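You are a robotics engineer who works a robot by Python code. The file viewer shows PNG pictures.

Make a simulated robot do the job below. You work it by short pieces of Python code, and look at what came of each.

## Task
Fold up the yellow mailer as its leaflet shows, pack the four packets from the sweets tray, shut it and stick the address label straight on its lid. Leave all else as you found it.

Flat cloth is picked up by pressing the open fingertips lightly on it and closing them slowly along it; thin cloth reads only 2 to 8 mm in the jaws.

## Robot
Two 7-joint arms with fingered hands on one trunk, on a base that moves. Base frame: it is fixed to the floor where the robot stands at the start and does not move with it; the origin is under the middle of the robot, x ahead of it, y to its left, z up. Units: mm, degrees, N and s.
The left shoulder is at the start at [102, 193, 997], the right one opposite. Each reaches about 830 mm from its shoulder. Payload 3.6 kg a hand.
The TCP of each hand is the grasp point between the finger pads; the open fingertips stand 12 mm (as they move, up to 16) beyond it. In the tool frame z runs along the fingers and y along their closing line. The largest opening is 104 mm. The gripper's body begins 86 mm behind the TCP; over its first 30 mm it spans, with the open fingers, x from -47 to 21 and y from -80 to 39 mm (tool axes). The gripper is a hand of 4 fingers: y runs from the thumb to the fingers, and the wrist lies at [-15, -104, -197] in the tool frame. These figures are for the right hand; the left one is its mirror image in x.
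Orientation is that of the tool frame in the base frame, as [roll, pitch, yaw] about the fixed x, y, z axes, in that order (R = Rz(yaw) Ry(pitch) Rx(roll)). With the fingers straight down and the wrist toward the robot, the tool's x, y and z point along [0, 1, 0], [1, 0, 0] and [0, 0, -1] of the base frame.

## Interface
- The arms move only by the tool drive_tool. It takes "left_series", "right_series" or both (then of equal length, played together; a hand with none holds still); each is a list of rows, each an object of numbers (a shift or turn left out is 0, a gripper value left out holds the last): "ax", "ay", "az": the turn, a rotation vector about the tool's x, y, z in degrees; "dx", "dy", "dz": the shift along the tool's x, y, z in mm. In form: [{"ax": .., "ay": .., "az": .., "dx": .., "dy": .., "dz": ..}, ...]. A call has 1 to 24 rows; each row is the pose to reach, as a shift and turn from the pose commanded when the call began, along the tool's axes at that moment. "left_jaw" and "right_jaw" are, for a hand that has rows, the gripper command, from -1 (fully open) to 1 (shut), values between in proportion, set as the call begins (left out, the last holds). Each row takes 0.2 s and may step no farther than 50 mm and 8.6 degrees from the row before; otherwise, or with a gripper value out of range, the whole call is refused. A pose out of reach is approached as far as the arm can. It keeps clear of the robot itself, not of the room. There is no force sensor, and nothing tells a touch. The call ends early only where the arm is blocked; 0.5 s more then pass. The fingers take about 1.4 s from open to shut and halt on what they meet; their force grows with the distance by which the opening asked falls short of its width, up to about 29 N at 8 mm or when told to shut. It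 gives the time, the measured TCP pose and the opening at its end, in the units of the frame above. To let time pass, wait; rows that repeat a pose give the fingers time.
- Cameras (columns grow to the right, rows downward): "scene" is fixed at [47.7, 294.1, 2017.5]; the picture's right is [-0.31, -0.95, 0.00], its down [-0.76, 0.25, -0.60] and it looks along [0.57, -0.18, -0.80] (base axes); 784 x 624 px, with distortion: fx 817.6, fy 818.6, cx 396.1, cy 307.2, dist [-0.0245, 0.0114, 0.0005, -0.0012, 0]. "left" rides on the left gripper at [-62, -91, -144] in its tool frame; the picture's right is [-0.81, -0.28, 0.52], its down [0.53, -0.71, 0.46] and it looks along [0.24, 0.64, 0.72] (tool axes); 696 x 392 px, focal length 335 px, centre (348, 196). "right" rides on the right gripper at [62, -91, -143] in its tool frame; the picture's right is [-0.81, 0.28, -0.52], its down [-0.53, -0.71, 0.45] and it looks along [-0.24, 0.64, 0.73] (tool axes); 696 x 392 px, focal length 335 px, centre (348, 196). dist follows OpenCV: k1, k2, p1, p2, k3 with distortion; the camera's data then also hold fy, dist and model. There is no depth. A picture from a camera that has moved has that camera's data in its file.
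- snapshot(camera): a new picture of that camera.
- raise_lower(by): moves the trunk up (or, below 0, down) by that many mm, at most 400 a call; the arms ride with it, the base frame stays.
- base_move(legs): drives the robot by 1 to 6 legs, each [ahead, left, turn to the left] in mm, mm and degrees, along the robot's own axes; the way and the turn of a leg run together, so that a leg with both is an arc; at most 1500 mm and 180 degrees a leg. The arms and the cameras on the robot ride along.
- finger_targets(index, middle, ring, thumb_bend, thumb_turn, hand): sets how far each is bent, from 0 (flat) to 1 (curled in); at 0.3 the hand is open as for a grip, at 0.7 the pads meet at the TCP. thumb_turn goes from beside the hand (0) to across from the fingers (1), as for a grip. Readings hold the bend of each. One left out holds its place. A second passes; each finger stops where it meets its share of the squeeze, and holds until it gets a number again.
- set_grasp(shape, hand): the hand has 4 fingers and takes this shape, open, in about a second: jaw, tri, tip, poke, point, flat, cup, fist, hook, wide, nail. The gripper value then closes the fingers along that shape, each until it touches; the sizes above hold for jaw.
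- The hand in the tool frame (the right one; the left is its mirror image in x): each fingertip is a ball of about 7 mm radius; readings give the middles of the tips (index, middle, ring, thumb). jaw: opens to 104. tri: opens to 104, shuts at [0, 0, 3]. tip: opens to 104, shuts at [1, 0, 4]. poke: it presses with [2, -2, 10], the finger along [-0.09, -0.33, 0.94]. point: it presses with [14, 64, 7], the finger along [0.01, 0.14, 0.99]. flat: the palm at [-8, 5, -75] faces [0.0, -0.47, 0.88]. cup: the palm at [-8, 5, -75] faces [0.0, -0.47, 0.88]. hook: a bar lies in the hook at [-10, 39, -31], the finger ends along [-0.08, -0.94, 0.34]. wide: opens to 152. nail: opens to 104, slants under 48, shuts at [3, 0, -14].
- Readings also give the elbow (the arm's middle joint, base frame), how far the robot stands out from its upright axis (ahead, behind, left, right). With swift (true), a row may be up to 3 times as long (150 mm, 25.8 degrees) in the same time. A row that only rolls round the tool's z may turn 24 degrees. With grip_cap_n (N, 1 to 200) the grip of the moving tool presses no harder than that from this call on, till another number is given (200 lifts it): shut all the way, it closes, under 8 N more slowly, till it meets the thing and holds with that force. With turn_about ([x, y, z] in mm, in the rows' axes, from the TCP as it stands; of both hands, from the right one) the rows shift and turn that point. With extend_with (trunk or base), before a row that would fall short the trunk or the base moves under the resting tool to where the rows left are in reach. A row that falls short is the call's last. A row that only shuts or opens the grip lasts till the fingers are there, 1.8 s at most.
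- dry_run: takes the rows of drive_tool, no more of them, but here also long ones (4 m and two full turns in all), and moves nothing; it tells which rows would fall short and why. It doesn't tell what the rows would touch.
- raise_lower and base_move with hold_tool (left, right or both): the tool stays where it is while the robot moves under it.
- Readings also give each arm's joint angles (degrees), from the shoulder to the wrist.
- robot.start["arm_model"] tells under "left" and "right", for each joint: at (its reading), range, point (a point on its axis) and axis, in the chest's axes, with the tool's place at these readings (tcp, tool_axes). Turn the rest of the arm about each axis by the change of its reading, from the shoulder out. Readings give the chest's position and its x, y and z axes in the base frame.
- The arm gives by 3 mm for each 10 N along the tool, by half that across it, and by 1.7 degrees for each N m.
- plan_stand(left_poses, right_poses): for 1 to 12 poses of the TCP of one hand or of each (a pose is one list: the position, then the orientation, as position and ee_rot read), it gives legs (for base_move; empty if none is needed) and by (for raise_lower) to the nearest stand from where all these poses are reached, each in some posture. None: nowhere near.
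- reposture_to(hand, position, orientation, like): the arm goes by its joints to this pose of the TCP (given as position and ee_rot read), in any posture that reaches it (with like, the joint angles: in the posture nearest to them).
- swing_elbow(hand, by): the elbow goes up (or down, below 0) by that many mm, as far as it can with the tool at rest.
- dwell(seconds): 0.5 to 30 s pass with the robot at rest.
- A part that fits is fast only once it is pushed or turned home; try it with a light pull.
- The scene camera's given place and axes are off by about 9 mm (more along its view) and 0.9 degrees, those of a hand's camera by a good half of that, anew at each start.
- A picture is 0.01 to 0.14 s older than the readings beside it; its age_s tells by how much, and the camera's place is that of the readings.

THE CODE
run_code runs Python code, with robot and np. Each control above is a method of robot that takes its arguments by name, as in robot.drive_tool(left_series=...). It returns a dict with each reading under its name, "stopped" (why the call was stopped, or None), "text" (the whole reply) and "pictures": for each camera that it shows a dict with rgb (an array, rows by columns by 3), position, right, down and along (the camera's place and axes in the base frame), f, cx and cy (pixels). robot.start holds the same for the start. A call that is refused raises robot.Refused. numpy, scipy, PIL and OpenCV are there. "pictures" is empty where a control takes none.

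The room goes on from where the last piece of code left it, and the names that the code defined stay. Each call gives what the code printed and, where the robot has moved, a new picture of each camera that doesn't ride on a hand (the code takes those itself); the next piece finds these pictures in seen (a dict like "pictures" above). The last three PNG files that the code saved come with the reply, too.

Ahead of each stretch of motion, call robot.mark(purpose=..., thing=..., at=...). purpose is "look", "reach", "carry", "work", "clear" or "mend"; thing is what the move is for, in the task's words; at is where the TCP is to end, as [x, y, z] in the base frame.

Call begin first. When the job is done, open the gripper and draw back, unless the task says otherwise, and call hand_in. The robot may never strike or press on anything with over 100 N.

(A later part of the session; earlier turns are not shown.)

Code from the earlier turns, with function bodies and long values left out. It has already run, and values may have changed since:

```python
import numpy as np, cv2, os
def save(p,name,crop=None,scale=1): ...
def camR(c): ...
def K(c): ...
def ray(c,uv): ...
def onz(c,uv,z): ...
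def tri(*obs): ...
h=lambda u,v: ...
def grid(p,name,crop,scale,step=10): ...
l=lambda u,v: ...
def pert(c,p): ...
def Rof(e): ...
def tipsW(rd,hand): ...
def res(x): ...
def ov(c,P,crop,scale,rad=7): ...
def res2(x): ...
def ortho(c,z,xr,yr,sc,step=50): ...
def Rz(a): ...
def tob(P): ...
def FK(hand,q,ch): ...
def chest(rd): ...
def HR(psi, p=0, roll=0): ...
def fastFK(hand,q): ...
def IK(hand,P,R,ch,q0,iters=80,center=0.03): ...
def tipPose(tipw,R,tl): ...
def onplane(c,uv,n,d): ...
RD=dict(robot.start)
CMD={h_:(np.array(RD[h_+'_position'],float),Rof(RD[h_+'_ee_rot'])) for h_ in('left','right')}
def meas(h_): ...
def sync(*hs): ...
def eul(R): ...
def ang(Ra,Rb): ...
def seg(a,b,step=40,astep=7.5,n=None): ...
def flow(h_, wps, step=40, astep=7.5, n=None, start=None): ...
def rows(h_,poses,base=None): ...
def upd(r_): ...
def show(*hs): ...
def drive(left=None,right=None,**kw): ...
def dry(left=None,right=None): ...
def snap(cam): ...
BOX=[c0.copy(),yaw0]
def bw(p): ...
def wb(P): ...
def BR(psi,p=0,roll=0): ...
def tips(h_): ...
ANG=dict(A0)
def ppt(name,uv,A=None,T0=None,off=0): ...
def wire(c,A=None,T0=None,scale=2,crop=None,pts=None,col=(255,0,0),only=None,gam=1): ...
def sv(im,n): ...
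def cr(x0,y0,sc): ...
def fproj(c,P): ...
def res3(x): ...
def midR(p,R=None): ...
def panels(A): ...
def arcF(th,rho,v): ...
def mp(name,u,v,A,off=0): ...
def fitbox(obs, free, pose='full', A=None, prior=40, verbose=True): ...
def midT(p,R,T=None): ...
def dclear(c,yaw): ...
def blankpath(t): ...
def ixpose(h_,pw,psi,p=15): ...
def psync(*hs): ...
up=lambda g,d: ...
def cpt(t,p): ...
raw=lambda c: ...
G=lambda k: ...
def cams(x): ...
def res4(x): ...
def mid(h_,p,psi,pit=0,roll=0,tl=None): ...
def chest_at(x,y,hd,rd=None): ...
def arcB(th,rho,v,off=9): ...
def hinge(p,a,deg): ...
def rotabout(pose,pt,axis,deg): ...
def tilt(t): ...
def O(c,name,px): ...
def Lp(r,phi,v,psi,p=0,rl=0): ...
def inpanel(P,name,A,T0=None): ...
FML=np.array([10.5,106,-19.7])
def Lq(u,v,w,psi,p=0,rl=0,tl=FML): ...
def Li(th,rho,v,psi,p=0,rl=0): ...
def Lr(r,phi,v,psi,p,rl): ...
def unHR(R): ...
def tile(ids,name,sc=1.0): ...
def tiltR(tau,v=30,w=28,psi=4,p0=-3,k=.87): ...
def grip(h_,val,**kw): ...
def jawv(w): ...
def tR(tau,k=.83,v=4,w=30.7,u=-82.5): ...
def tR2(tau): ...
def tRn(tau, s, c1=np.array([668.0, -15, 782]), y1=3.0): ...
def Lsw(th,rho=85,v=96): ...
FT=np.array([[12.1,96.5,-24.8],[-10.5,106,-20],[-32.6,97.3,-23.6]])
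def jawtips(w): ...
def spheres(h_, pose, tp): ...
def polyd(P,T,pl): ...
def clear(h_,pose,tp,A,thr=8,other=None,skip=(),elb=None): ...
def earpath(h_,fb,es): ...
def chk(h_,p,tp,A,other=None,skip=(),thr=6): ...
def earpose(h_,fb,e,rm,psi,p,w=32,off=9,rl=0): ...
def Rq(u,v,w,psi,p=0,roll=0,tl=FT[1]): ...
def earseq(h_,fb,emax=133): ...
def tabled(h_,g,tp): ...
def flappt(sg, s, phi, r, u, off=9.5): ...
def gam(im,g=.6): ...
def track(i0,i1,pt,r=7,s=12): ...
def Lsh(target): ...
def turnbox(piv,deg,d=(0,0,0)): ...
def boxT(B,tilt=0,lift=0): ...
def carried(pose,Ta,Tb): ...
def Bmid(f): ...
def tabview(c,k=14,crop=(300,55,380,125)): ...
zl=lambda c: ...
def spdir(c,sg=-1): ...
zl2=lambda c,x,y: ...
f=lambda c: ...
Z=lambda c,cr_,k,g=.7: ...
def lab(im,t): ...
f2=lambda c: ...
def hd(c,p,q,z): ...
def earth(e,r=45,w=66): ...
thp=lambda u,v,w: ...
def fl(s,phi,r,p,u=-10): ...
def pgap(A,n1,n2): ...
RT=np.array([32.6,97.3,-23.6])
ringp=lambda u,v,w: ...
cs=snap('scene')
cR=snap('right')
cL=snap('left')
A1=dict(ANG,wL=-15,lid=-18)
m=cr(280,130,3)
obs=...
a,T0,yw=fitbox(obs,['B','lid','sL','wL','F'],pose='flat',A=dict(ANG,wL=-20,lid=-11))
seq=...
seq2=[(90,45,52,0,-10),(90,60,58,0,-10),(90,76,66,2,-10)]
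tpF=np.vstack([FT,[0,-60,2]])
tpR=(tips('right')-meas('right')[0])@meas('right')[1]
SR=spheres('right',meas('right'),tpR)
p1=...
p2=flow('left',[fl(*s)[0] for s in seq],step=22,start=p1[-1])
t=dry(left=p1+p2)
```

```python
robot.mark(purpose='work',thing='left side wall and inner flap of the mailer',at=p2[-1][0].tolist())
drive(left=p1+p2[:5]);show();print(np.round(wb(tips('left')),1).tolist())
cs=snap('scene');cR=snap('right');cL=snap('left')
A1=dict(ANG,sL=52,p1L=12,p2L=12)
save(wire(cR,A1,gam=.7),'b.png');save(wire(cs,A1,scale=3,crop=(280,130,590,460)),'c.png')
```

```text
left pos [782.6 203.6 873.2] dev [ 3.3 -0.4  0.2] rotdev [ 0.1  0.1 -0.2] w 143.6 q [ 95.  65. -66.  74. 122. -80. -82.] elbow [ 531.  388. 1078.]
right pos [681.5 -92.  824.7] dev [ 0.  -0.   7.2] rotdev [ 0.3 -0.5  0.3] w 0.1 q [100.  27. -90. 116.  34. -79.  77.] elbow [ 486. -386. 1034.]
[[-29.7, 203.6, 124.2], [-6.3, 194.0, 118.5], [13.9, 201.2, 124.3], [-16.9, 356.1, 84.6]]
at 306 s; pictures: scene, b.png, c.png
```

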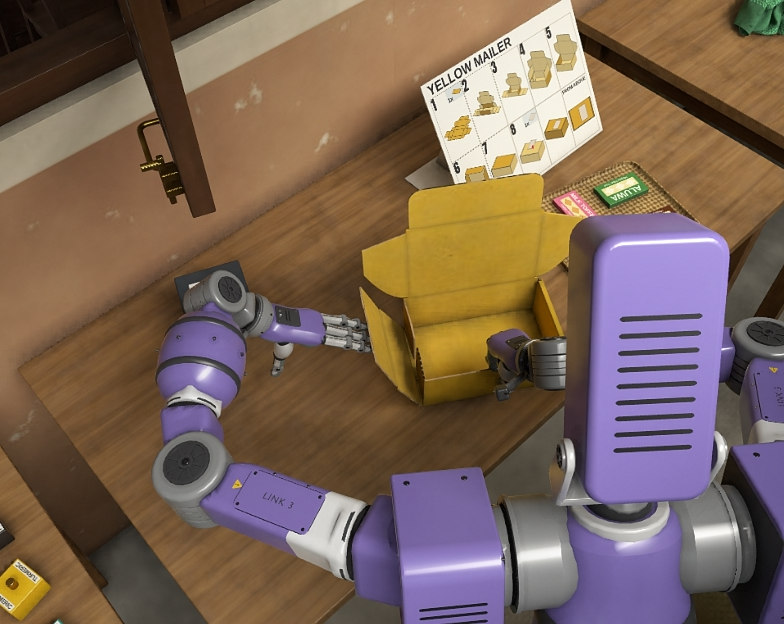

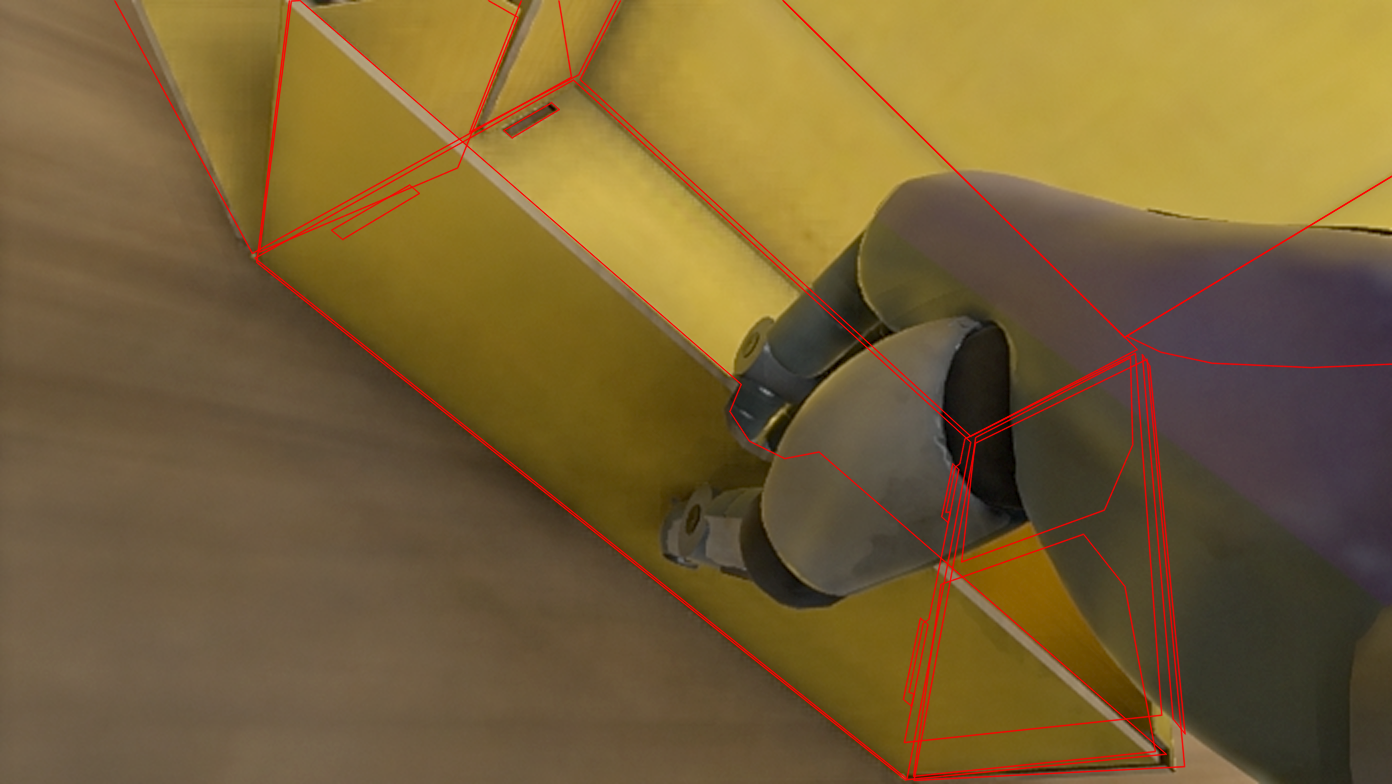

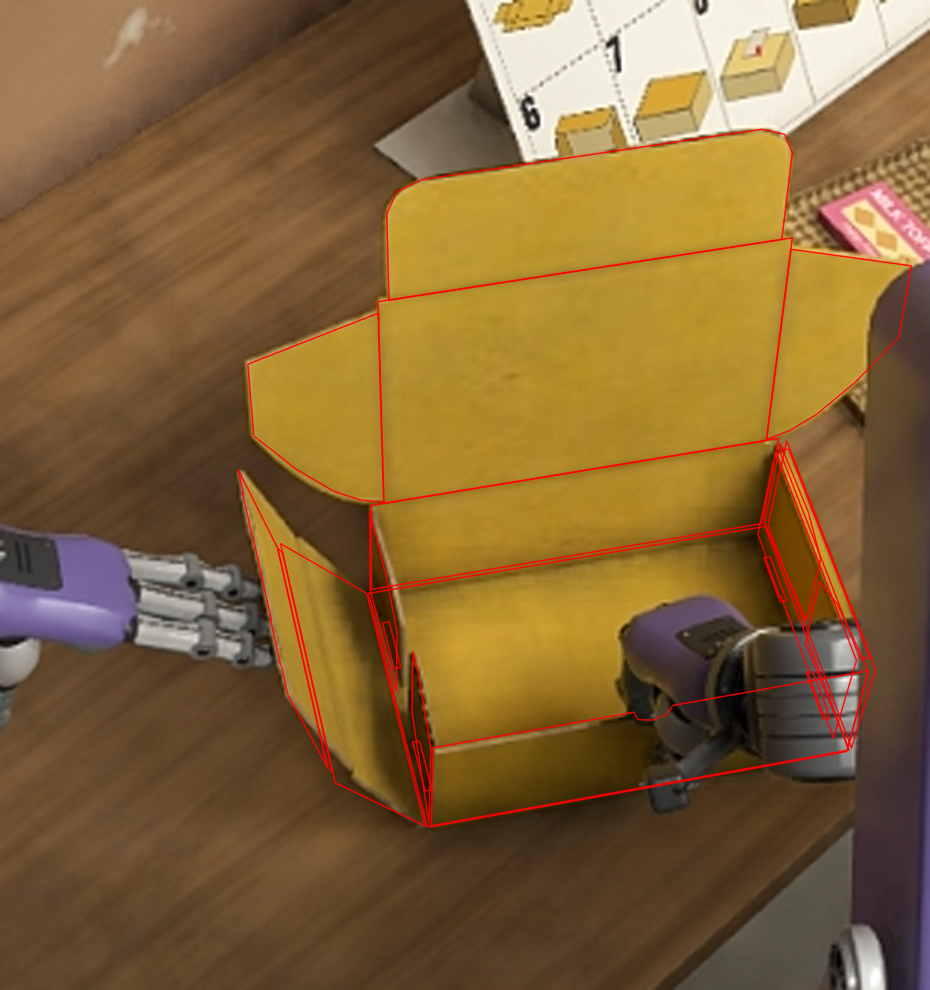

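```python
p3=flow('left',[fl(*s)[0] for s in seq[4:]+seq2],step=18)
drive(left=p3);show();print(np.round(wb(tips('left')),1).tolist())
cs=snap('scene');cR=snap('right');cL=snap('left')
A1=dict(ANG,sL=90,p1L=38,p2L=38)
save(wire(cR,A1,gam=.7),'b.png');save(wire(cs,A1,scale=3,crop=(280,130,590,460)),'c.png');save(gam(cL['rgb'],.7),'a.png',scale=2)
```

```text
left pos [765.   73.9 876.3] dev [1.1 0.  1.3] rotdev [-0.2 -0.1 -0.3] w 143.6 q [ 98.  56. -68.  89. 111. -70. -60.] elbow [ 563.  356. 1067.]
right pos [681.5 -92.  824.7] dev [ 0.  -0.   7.2] rotdev [ 0.3 -0.5  0.3] w 0.1 q [100.  27. -90. 116.  33. -79.  77.] elbow [ 486. -386. 1034.]
[[-32.2, 71.1, 122.1], [-11.3, 60.6, 117.2], [11.4, 68.6, 122.3], [-19.0, 225.5, 90.9]]
at 308 s; pictures: scene, b.png, c.png, a.png
```

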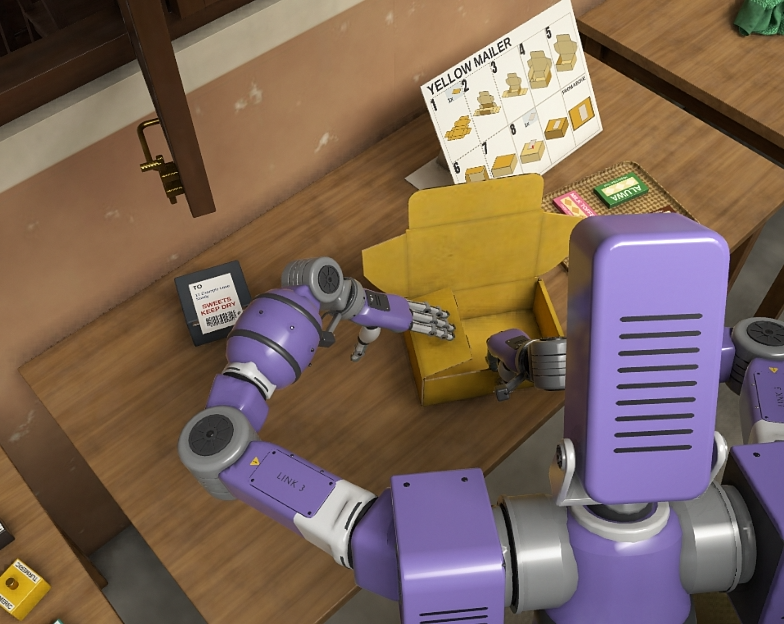

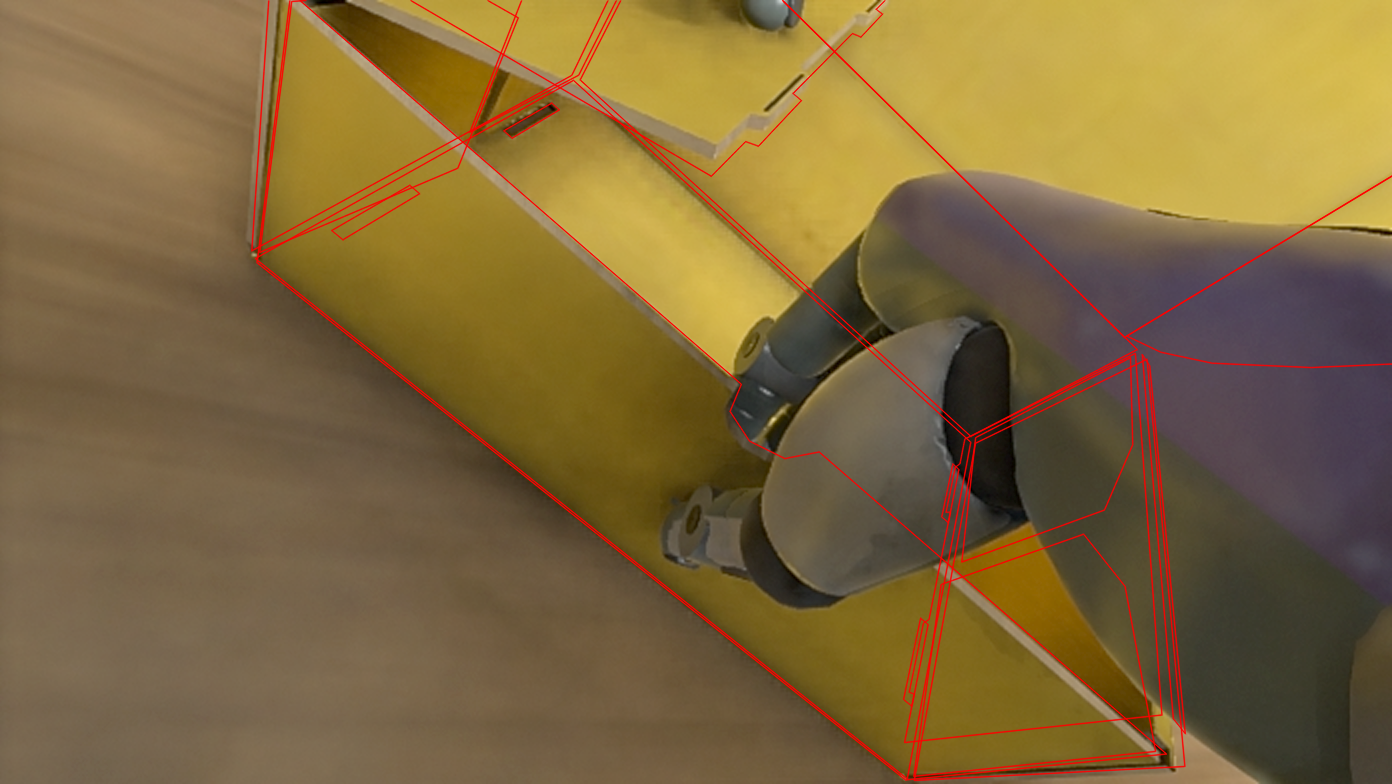

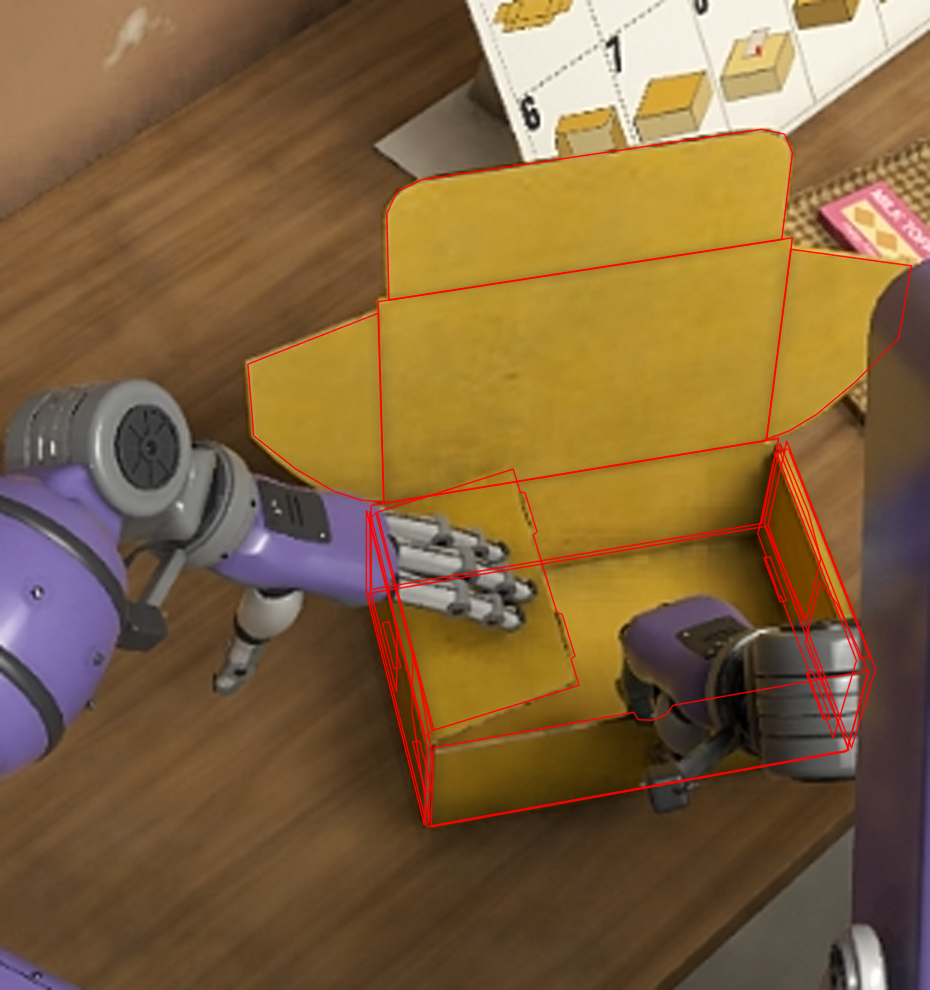

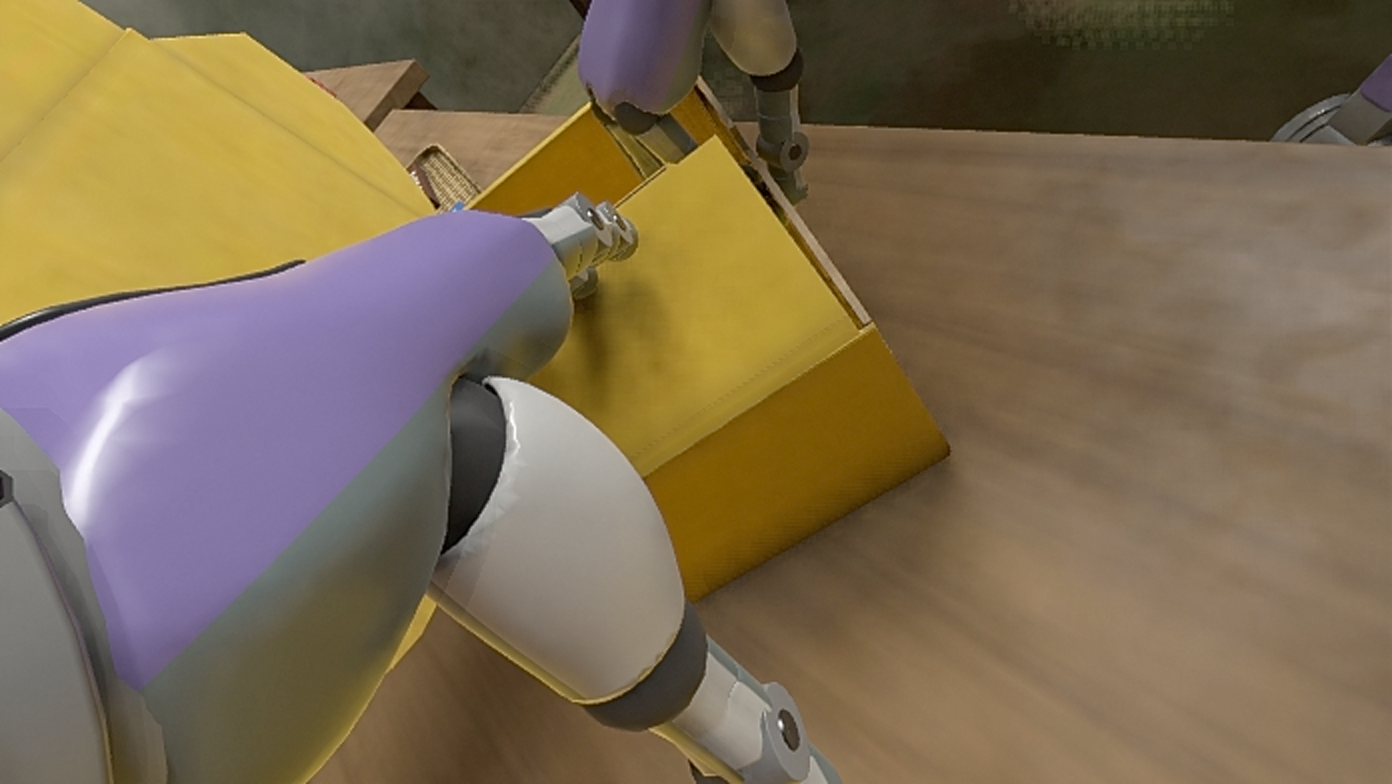

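```python
ANG.update({'sL':90,'p1L':45,'p2L':31});psync('left')
robot.mark(purpose='work',thing='left inner flap of the mailer',at=bw([10,123,16]).tolist())
s1=seg(CMD['left'],(bw([-11,100,80]),BR(-90,14)),n=6)
s2=flow('left',[(bw([-8,102,64]),BR(-90,14,3)),(bw([-2,107,46]),BR(-90,14,9))],start=s1[-1],n=4)
s3=seg(s2[-1],(bw([10,122.5,27]),BR(-90,14,20)),n=4)
for g,w_ in((s1[-1],62),(s2[-1],44),(s3[-1],10)): print(np.round(wb(g[0]+(jawtips(w_)*[-1,1,1])@g[1].T)).tolist(),clear('left',g,jawtips(w_),dict(ANG,p1L=80,p2L=100),other=SR,skip=('fL',)))
t=dry(left=s1+s2+s3)
if 'every row' in t:
    drive(left=s1,left_jaw=jawv(62));print(np.round(wb(tips('left')),1).tolist(),RD['left_gripper_width'])
    cR=snap('right');cs=snap('scene')
    save(gam(cR['rgb'],.7),'b.png',scale=2);save(Z(cs,(280,130,590,460),3,1),'c.png')
```

```text
[[-17.0, 62.0, 86.0], [-0.0, 62.0, 85.0], [17.0, 62.0, 89.0], [-11.0, 137.0, 68.0]] ['sL:thumb 1']
[[-7.0, 78.0, 49.0], [9.0, 78.0, 51.0], [26.0, 79.0, 58.0], [-2.0, 136.0, 36.0]] ['eBL:thumb 5', 'sL:thumb -0']
[[6.0, 110.0, 25.0], [22.0, 111.0, 30.0], [36.0, 112.0, 39.0], [11.0, 135.0, 22.0]] ['eFL:indextip 6', 'eBL:thumb 1', 'sL:thumb -1', 'spL:palm -4']
every row is in reach
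left fingertips at the last pose, as now bent (base frame): [[757.0, -58.0, 849.0], [787.0, -64.0, 847.0], [798.0, -61.0, 864.0], [795.0, 85.0, 793.0]]
[[-17.4, 61.3, 84.5], [-0.7, 65.4, 84.1], [15.8, 64.4, 88.5], [-11.6, 139.8, 65.9]] 60.5
at 310 s; pictures: scene, b.png, c.png
```

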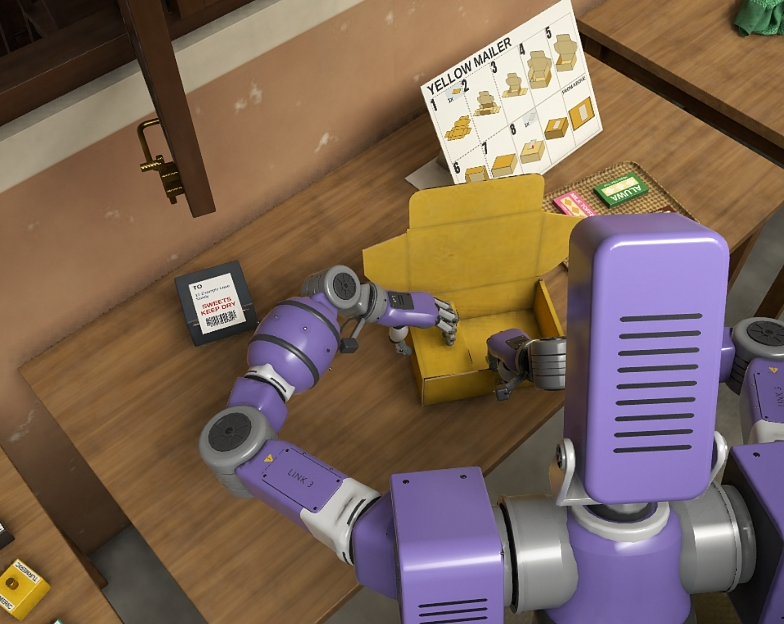

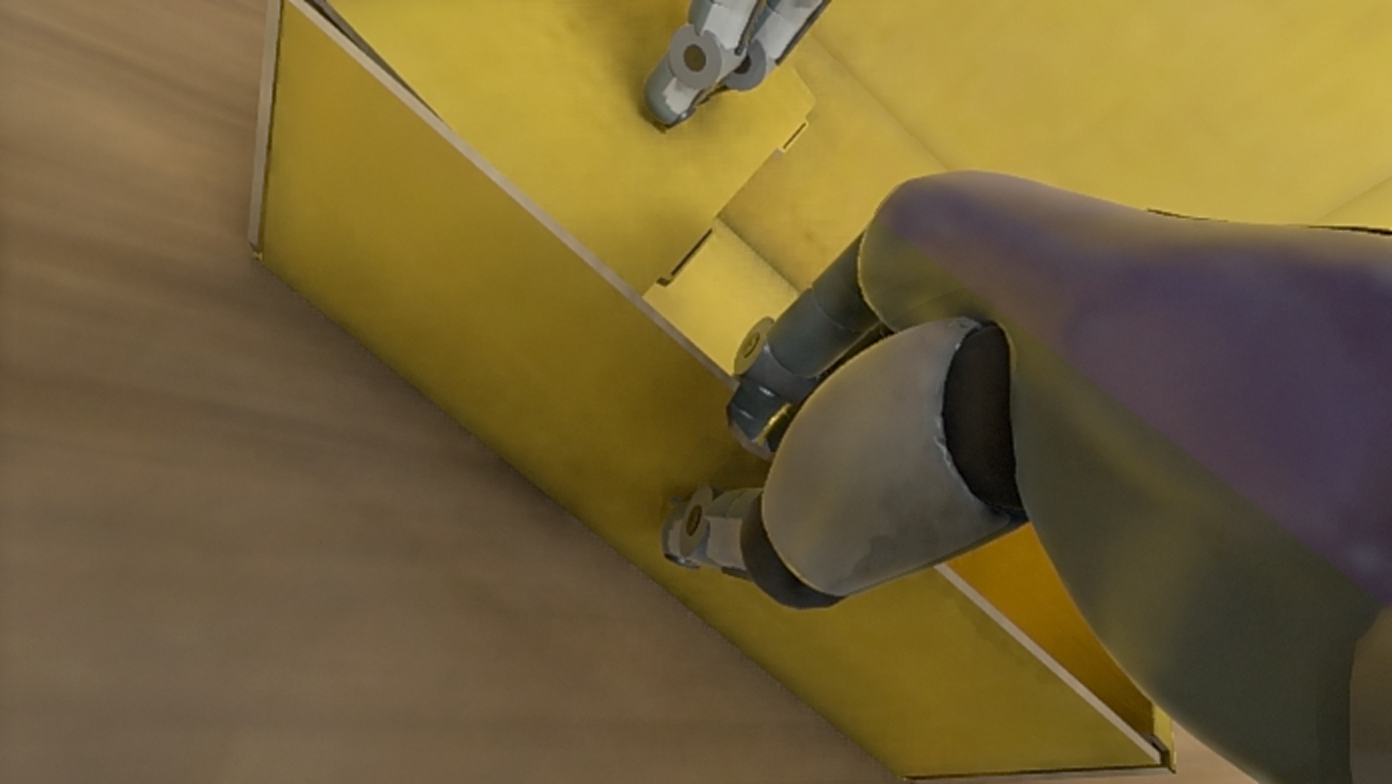

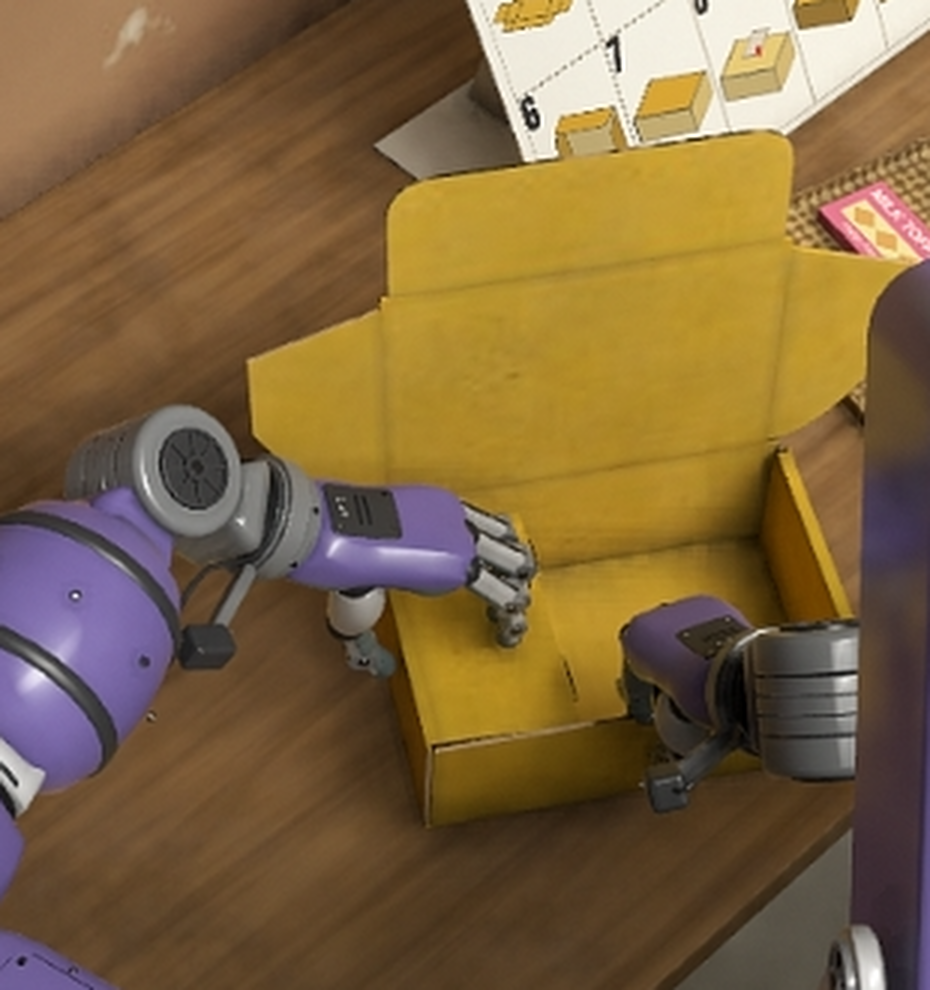

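```python
drive(left=s2,left_jaw=jawv(44));print(np.round(wb(tips('left')),1).tolist(),RD['left_gripper_width'])
drive(left=s3,left_jaw=1.0,grip_cap_n=12);grip('left',1.0)
print(np.round(wb(tips('left')),1).tolist());show()
cR=snap('right');cL=snap('left');cs=snap('scene')
save(gam(cR['rgb'],.7),'b.png',scale=2);save(Z(cR,(220,20,310,100),12),'c.png');save(gam(cL['rgb'],.7),'a.png',scale=2)
```

```text
[[-10.4, 81.3, 47.1], [6.1, 81.0, 50.3], [21.1, 85.4, 54.4], [-3.8, 133.1, 35.2]] 43.1
grip left 27.2 t 312.9
[[1.7, 96.5, 32.0], [16.3, 98.6, 37.8], [32.6, 101.0, 45.6], [6.7, 131.6, 26.8]]
left pos [784.8  24.  813.7] dev [-4.3 -3.5  4.7] rotdev [-0.2  0.3 -0.9] w 27.2 q [ 82.  57. -66.  94. 111. -40. -78.] elbow [ 535.  367. 1021.]
right pos [681.5 -92.1 824.5] dev [ 0.  -0.1  7. ] rotdev [ 0.4 -0.6  0.1] w 0.1 q [100.  27. -90. 116.  33. -79.  77.] elbow [ 484. -388. 1032.]
at 313 s; pictures: scene, b.png, c.png, a.png
```

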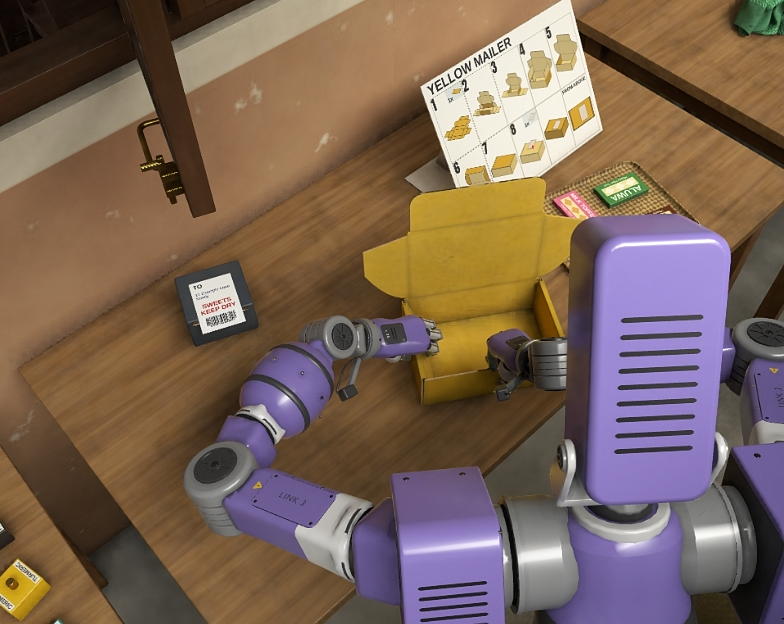

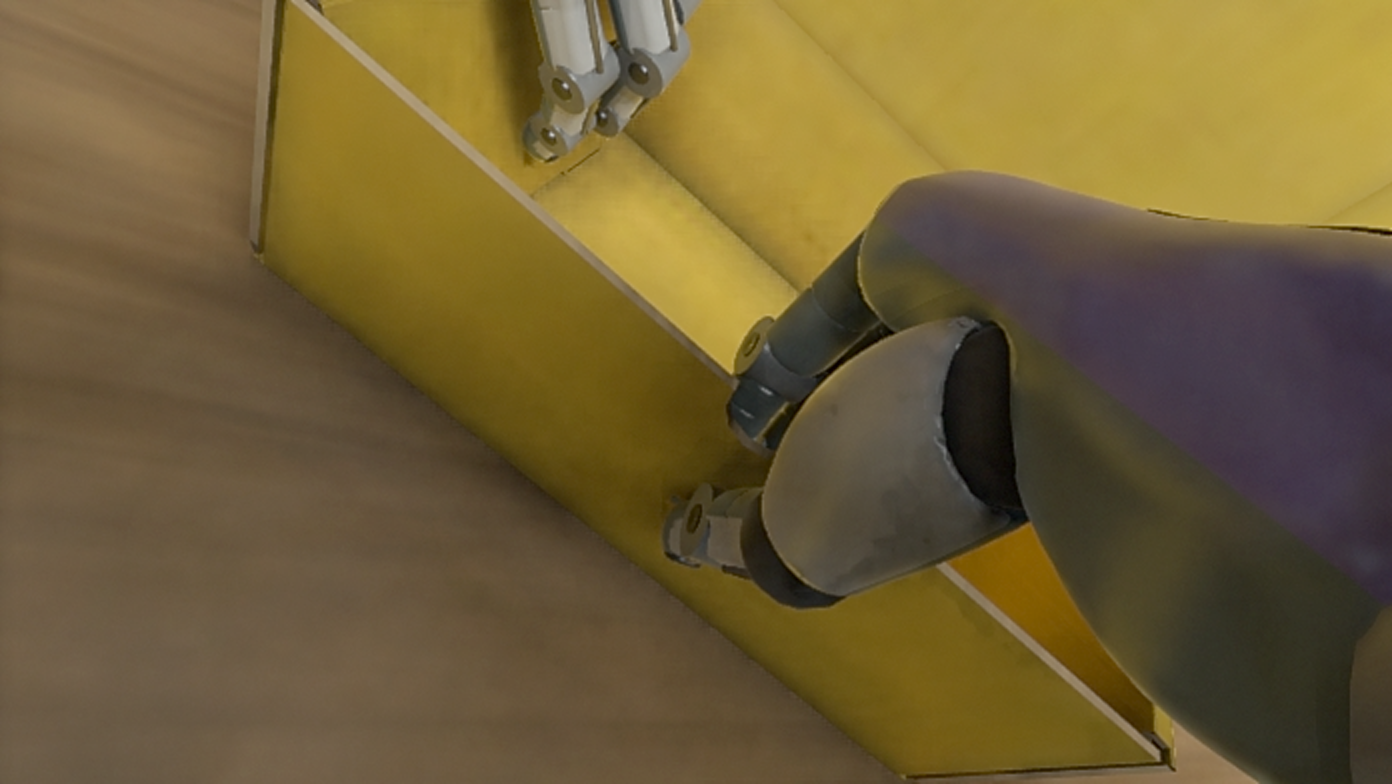

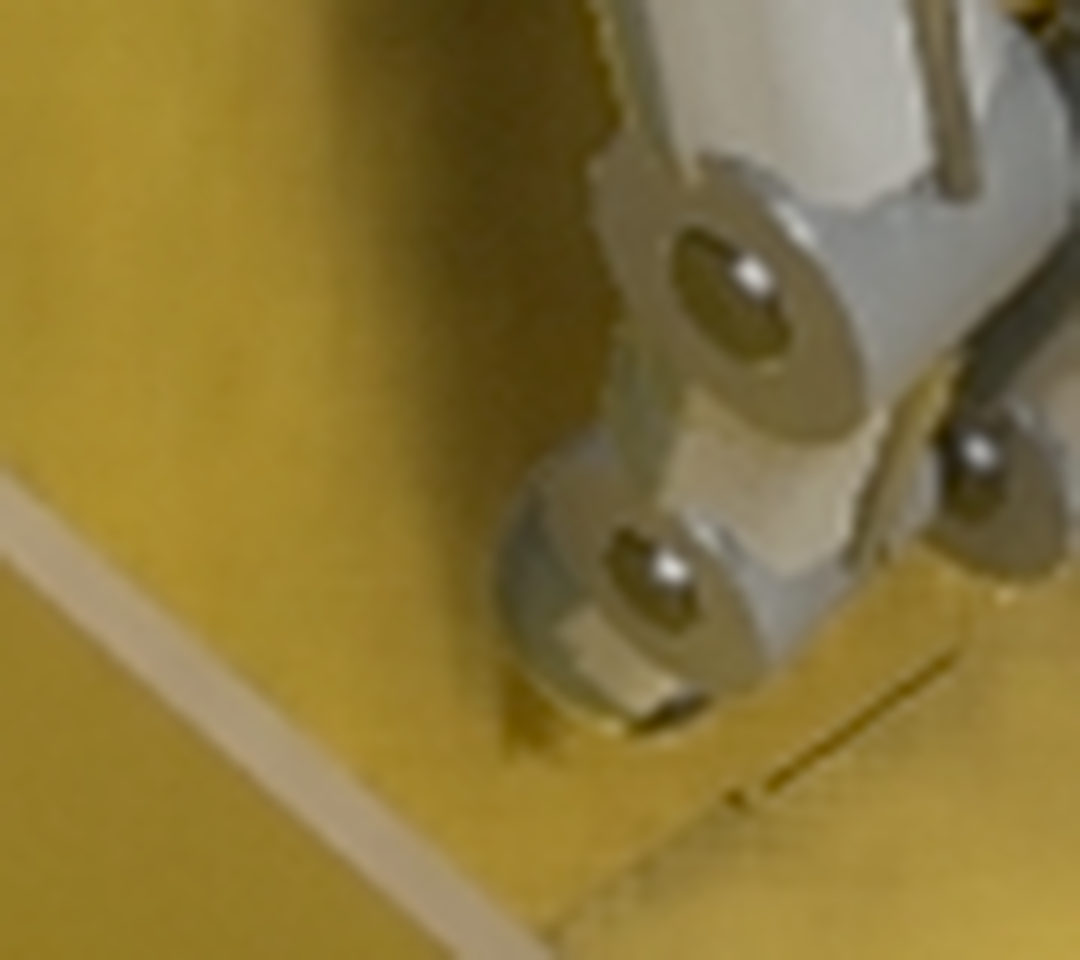

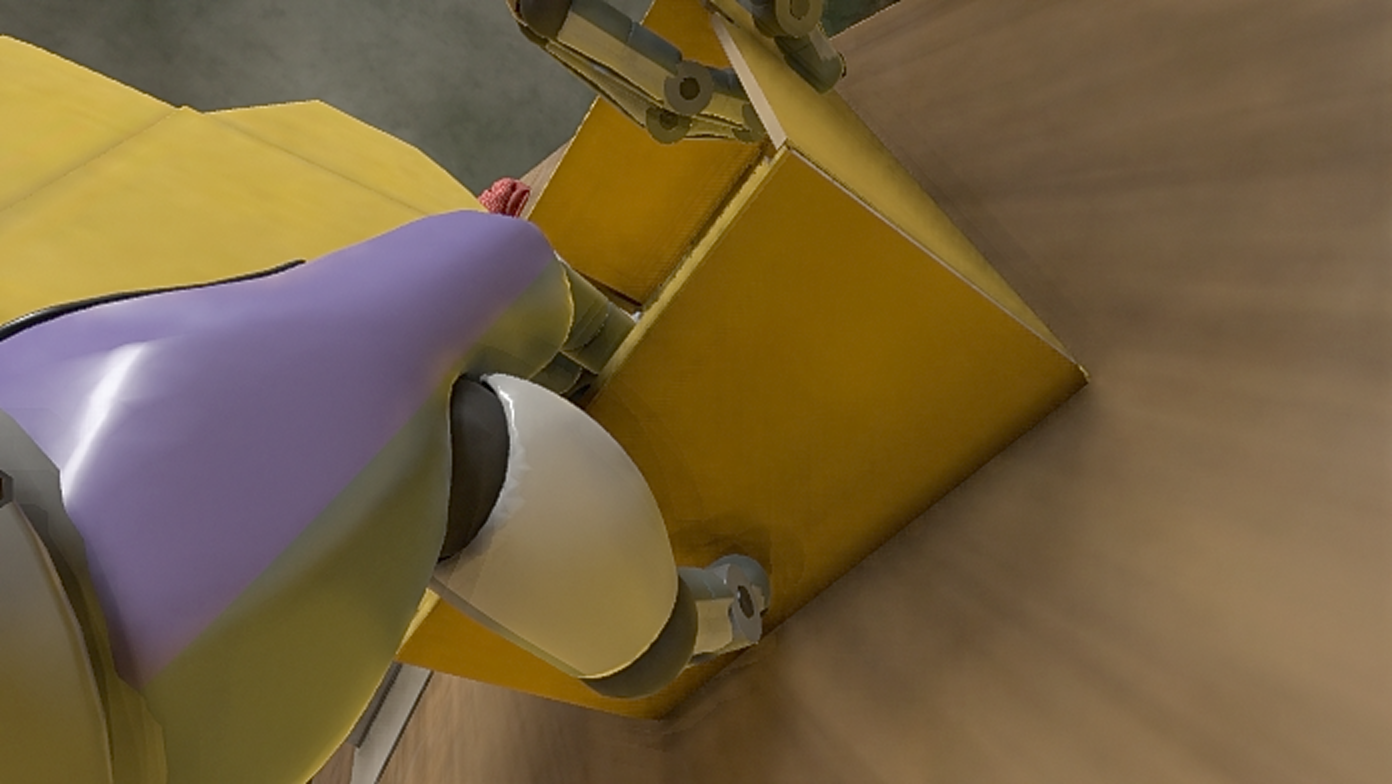

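```python
g=(bw([7,121.5,35]),BR(-90,14,20))
drive(left=seg(CMD['left'],g,n=2),left_jaw=1.0,grip_cap_n=200);grip('left',1.0)
print(np.round(wb(tips('left')),1).tolist());show()
cR=snap('right');cL=snap('left');cs=snap('scene')
save(gam(cR['rgb'],.7),'b.png',scale=2);save(Z(cR,(220,20,310,100),12),'c.png');save(gam(cL['rgb'],.7),'a.png',scale=2)
```

```text
grip left 22.3 t 314.4
[[-1.5, 100.1, 31.5], [15.4, 100.8, 38.5], [29.9, 103.5, 47.1], [4.6, 132.6, 28.2]]
left pos [783.6  25.2 815.4] dev [-2.4 -1.7 -1.6] rotdev [ 0.2  0.4 -0.6] w 22.3 q [ 82.  57. -66.  94. 110. -40. -76.] elbow [ 536.  363. 1024.]
right pos [682.5 -91.2 824.8] dev [1.  0.8 7.3] rotdev [ 0.4 -0.5  0.2] w 0.1 q [100.  27. -90. 116.  34. -79.  77.] elbow [ 484. -388. 1032.]
at 315 s; pictures: scene, b.png, c.png, a.png
```

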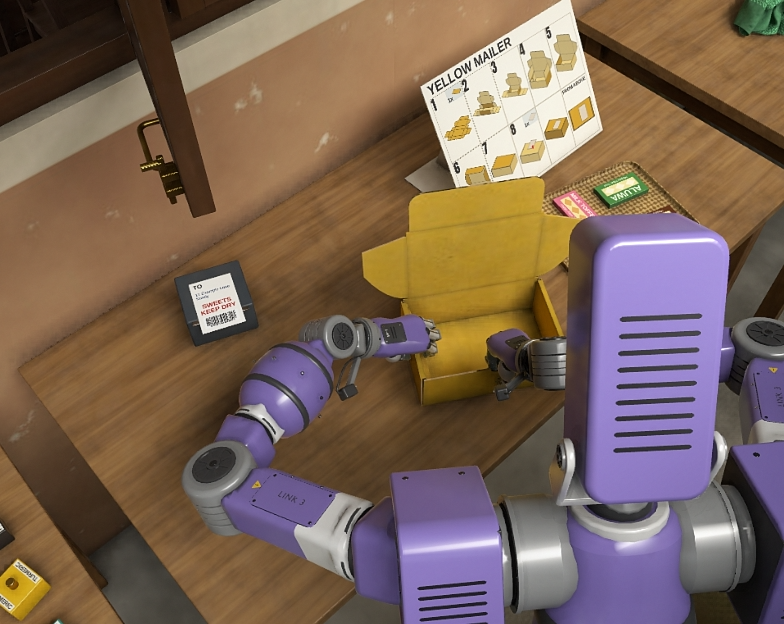

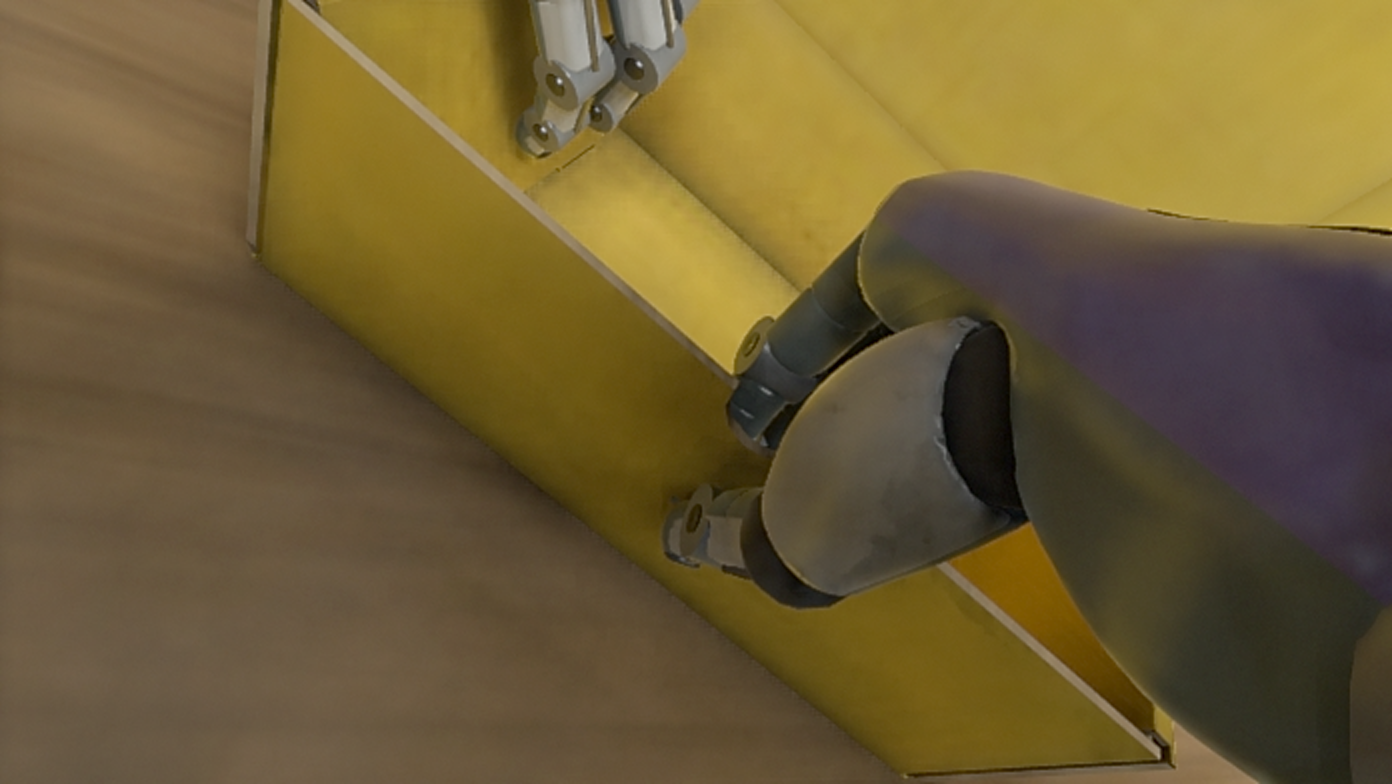

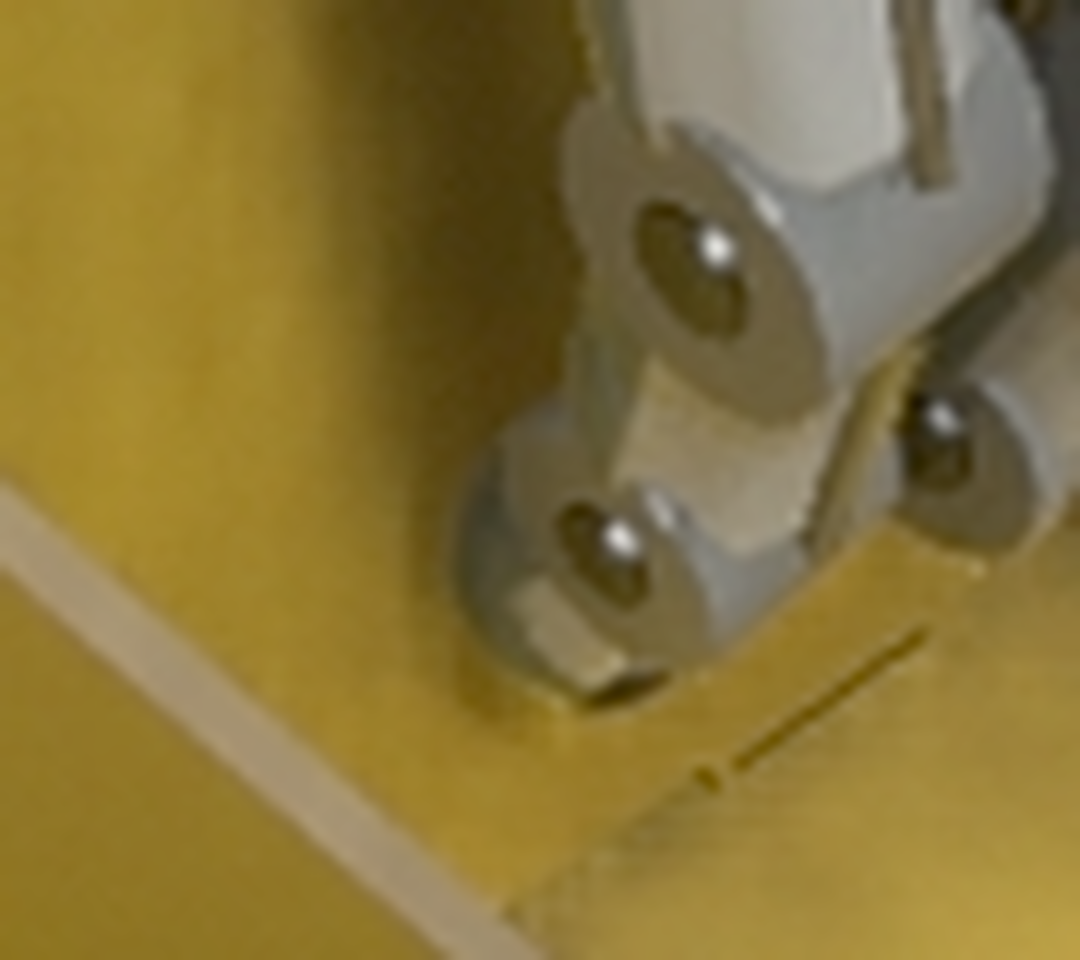

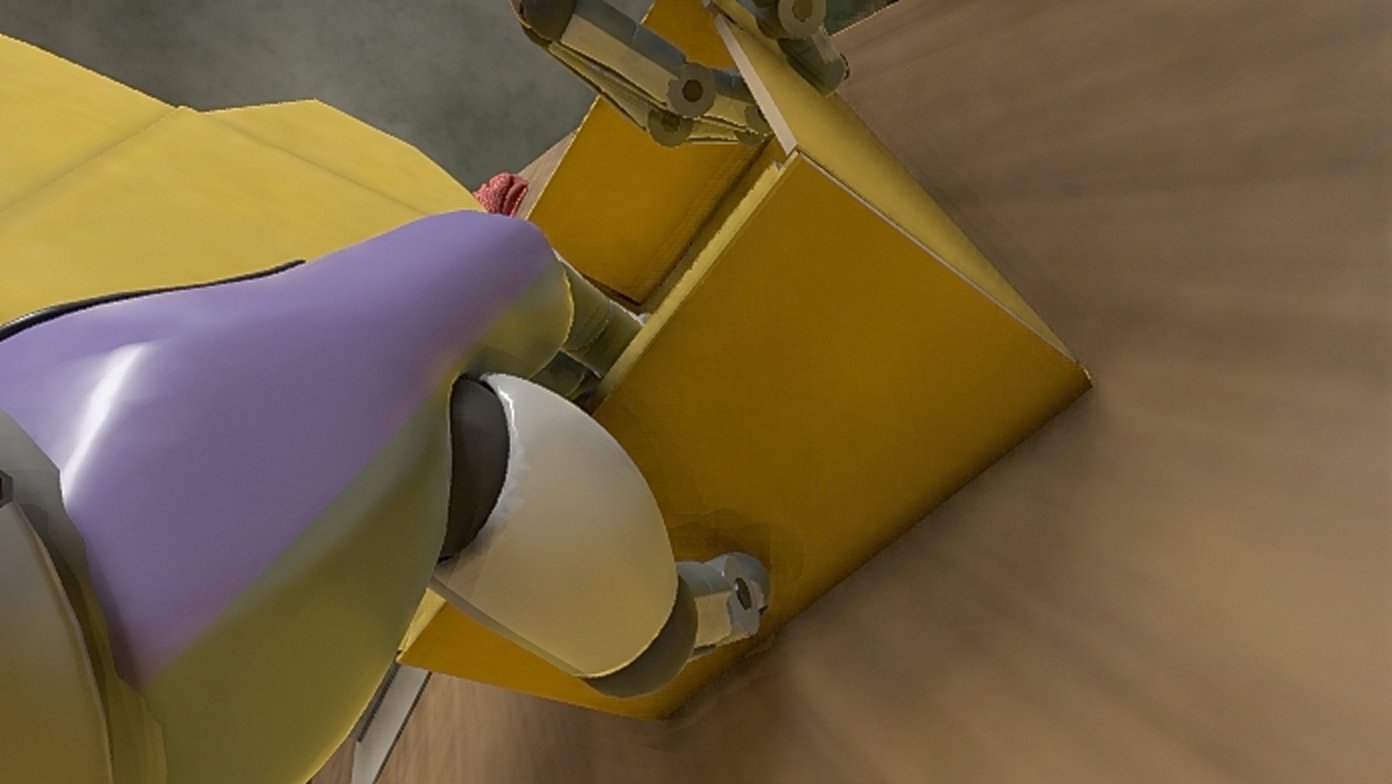

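```python
robot.mark(purpose='mend',thing='left inner flap of the mailer',at=bw([-2,122,22]).tolist())
g=(bw([-2,113,18]),BR(-90,-5,6))
print(clear('left',g,jawtips(36),dict(ANG,p1L=80,p2L=85),other=SR,skip=('fL',)))
drive(left=seg(CMD['left'],g,n=4),left_jaw=jawv(36));print(np.round(wb(tips('left')),1).tolist(),RD['left_gripper_width']);show('left')
drive(left=seg(CMD['left'],(bw([-2,123,22]),BR(-90,-4,6)),n=3),left_jaw=1.0);grip('left',1.0)
print(np.round(wb(tips('left')),1).tolist());show()
cR=snap('right');cL=snap('left');cs=snap('scene')
save(gam(cR['rgb'],.7),'b.png',scale=2);save(Z(cR,(220,20,310,100),12),'c.png');save(gam(cL['rgb'],.7),'a.png',scale=2)
```

```text
['base:indextip 5', 'sL:thenar 3', 'spL:thenar 4']
[[-8.3, 85.8, 9.8], [6.8, 86.3, 12.8], [23.2, 88.7, 17.9], [-3.1, 140.0, 16.4]] 39.6
left pos [774.7  20.  799.2] dev [-1.4  0.5 -0.8] rotdev [ 0.2 -0.1 -0.1] w 39.6 q [ 97.  48. -78.  88.  95. -58. -53.] elbow [ 585.  319. 1047.]
grip left 25.9 t 317.7
[[-9.3, 98.9, 14.8], [8.0, 98.2, 17.1], [23.2, 98.9, 22.9], [-4.9, 132.9, 21.0]]
left pos [775.3  26.8 803.3] dev [-1.9 -2.7 -0.7] rotdev [ 0.   0.3 -0.5] w 25.9 q [ 96.  49. -77.  88.  98. -59. -56.] elbow [ 579.  323. 1046.]
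right pos [682.2 -91.4 825.4] dev [0.7 0.6 7.9] rotdev [ 0.4 -0.6  0.2] w 0.1 q [101.  26. -90. 116.  34. -79.  77.] elbow [ 484. -388. 1032.]
at 318 s; pictures: scene, b.png, c.png, a.png
```

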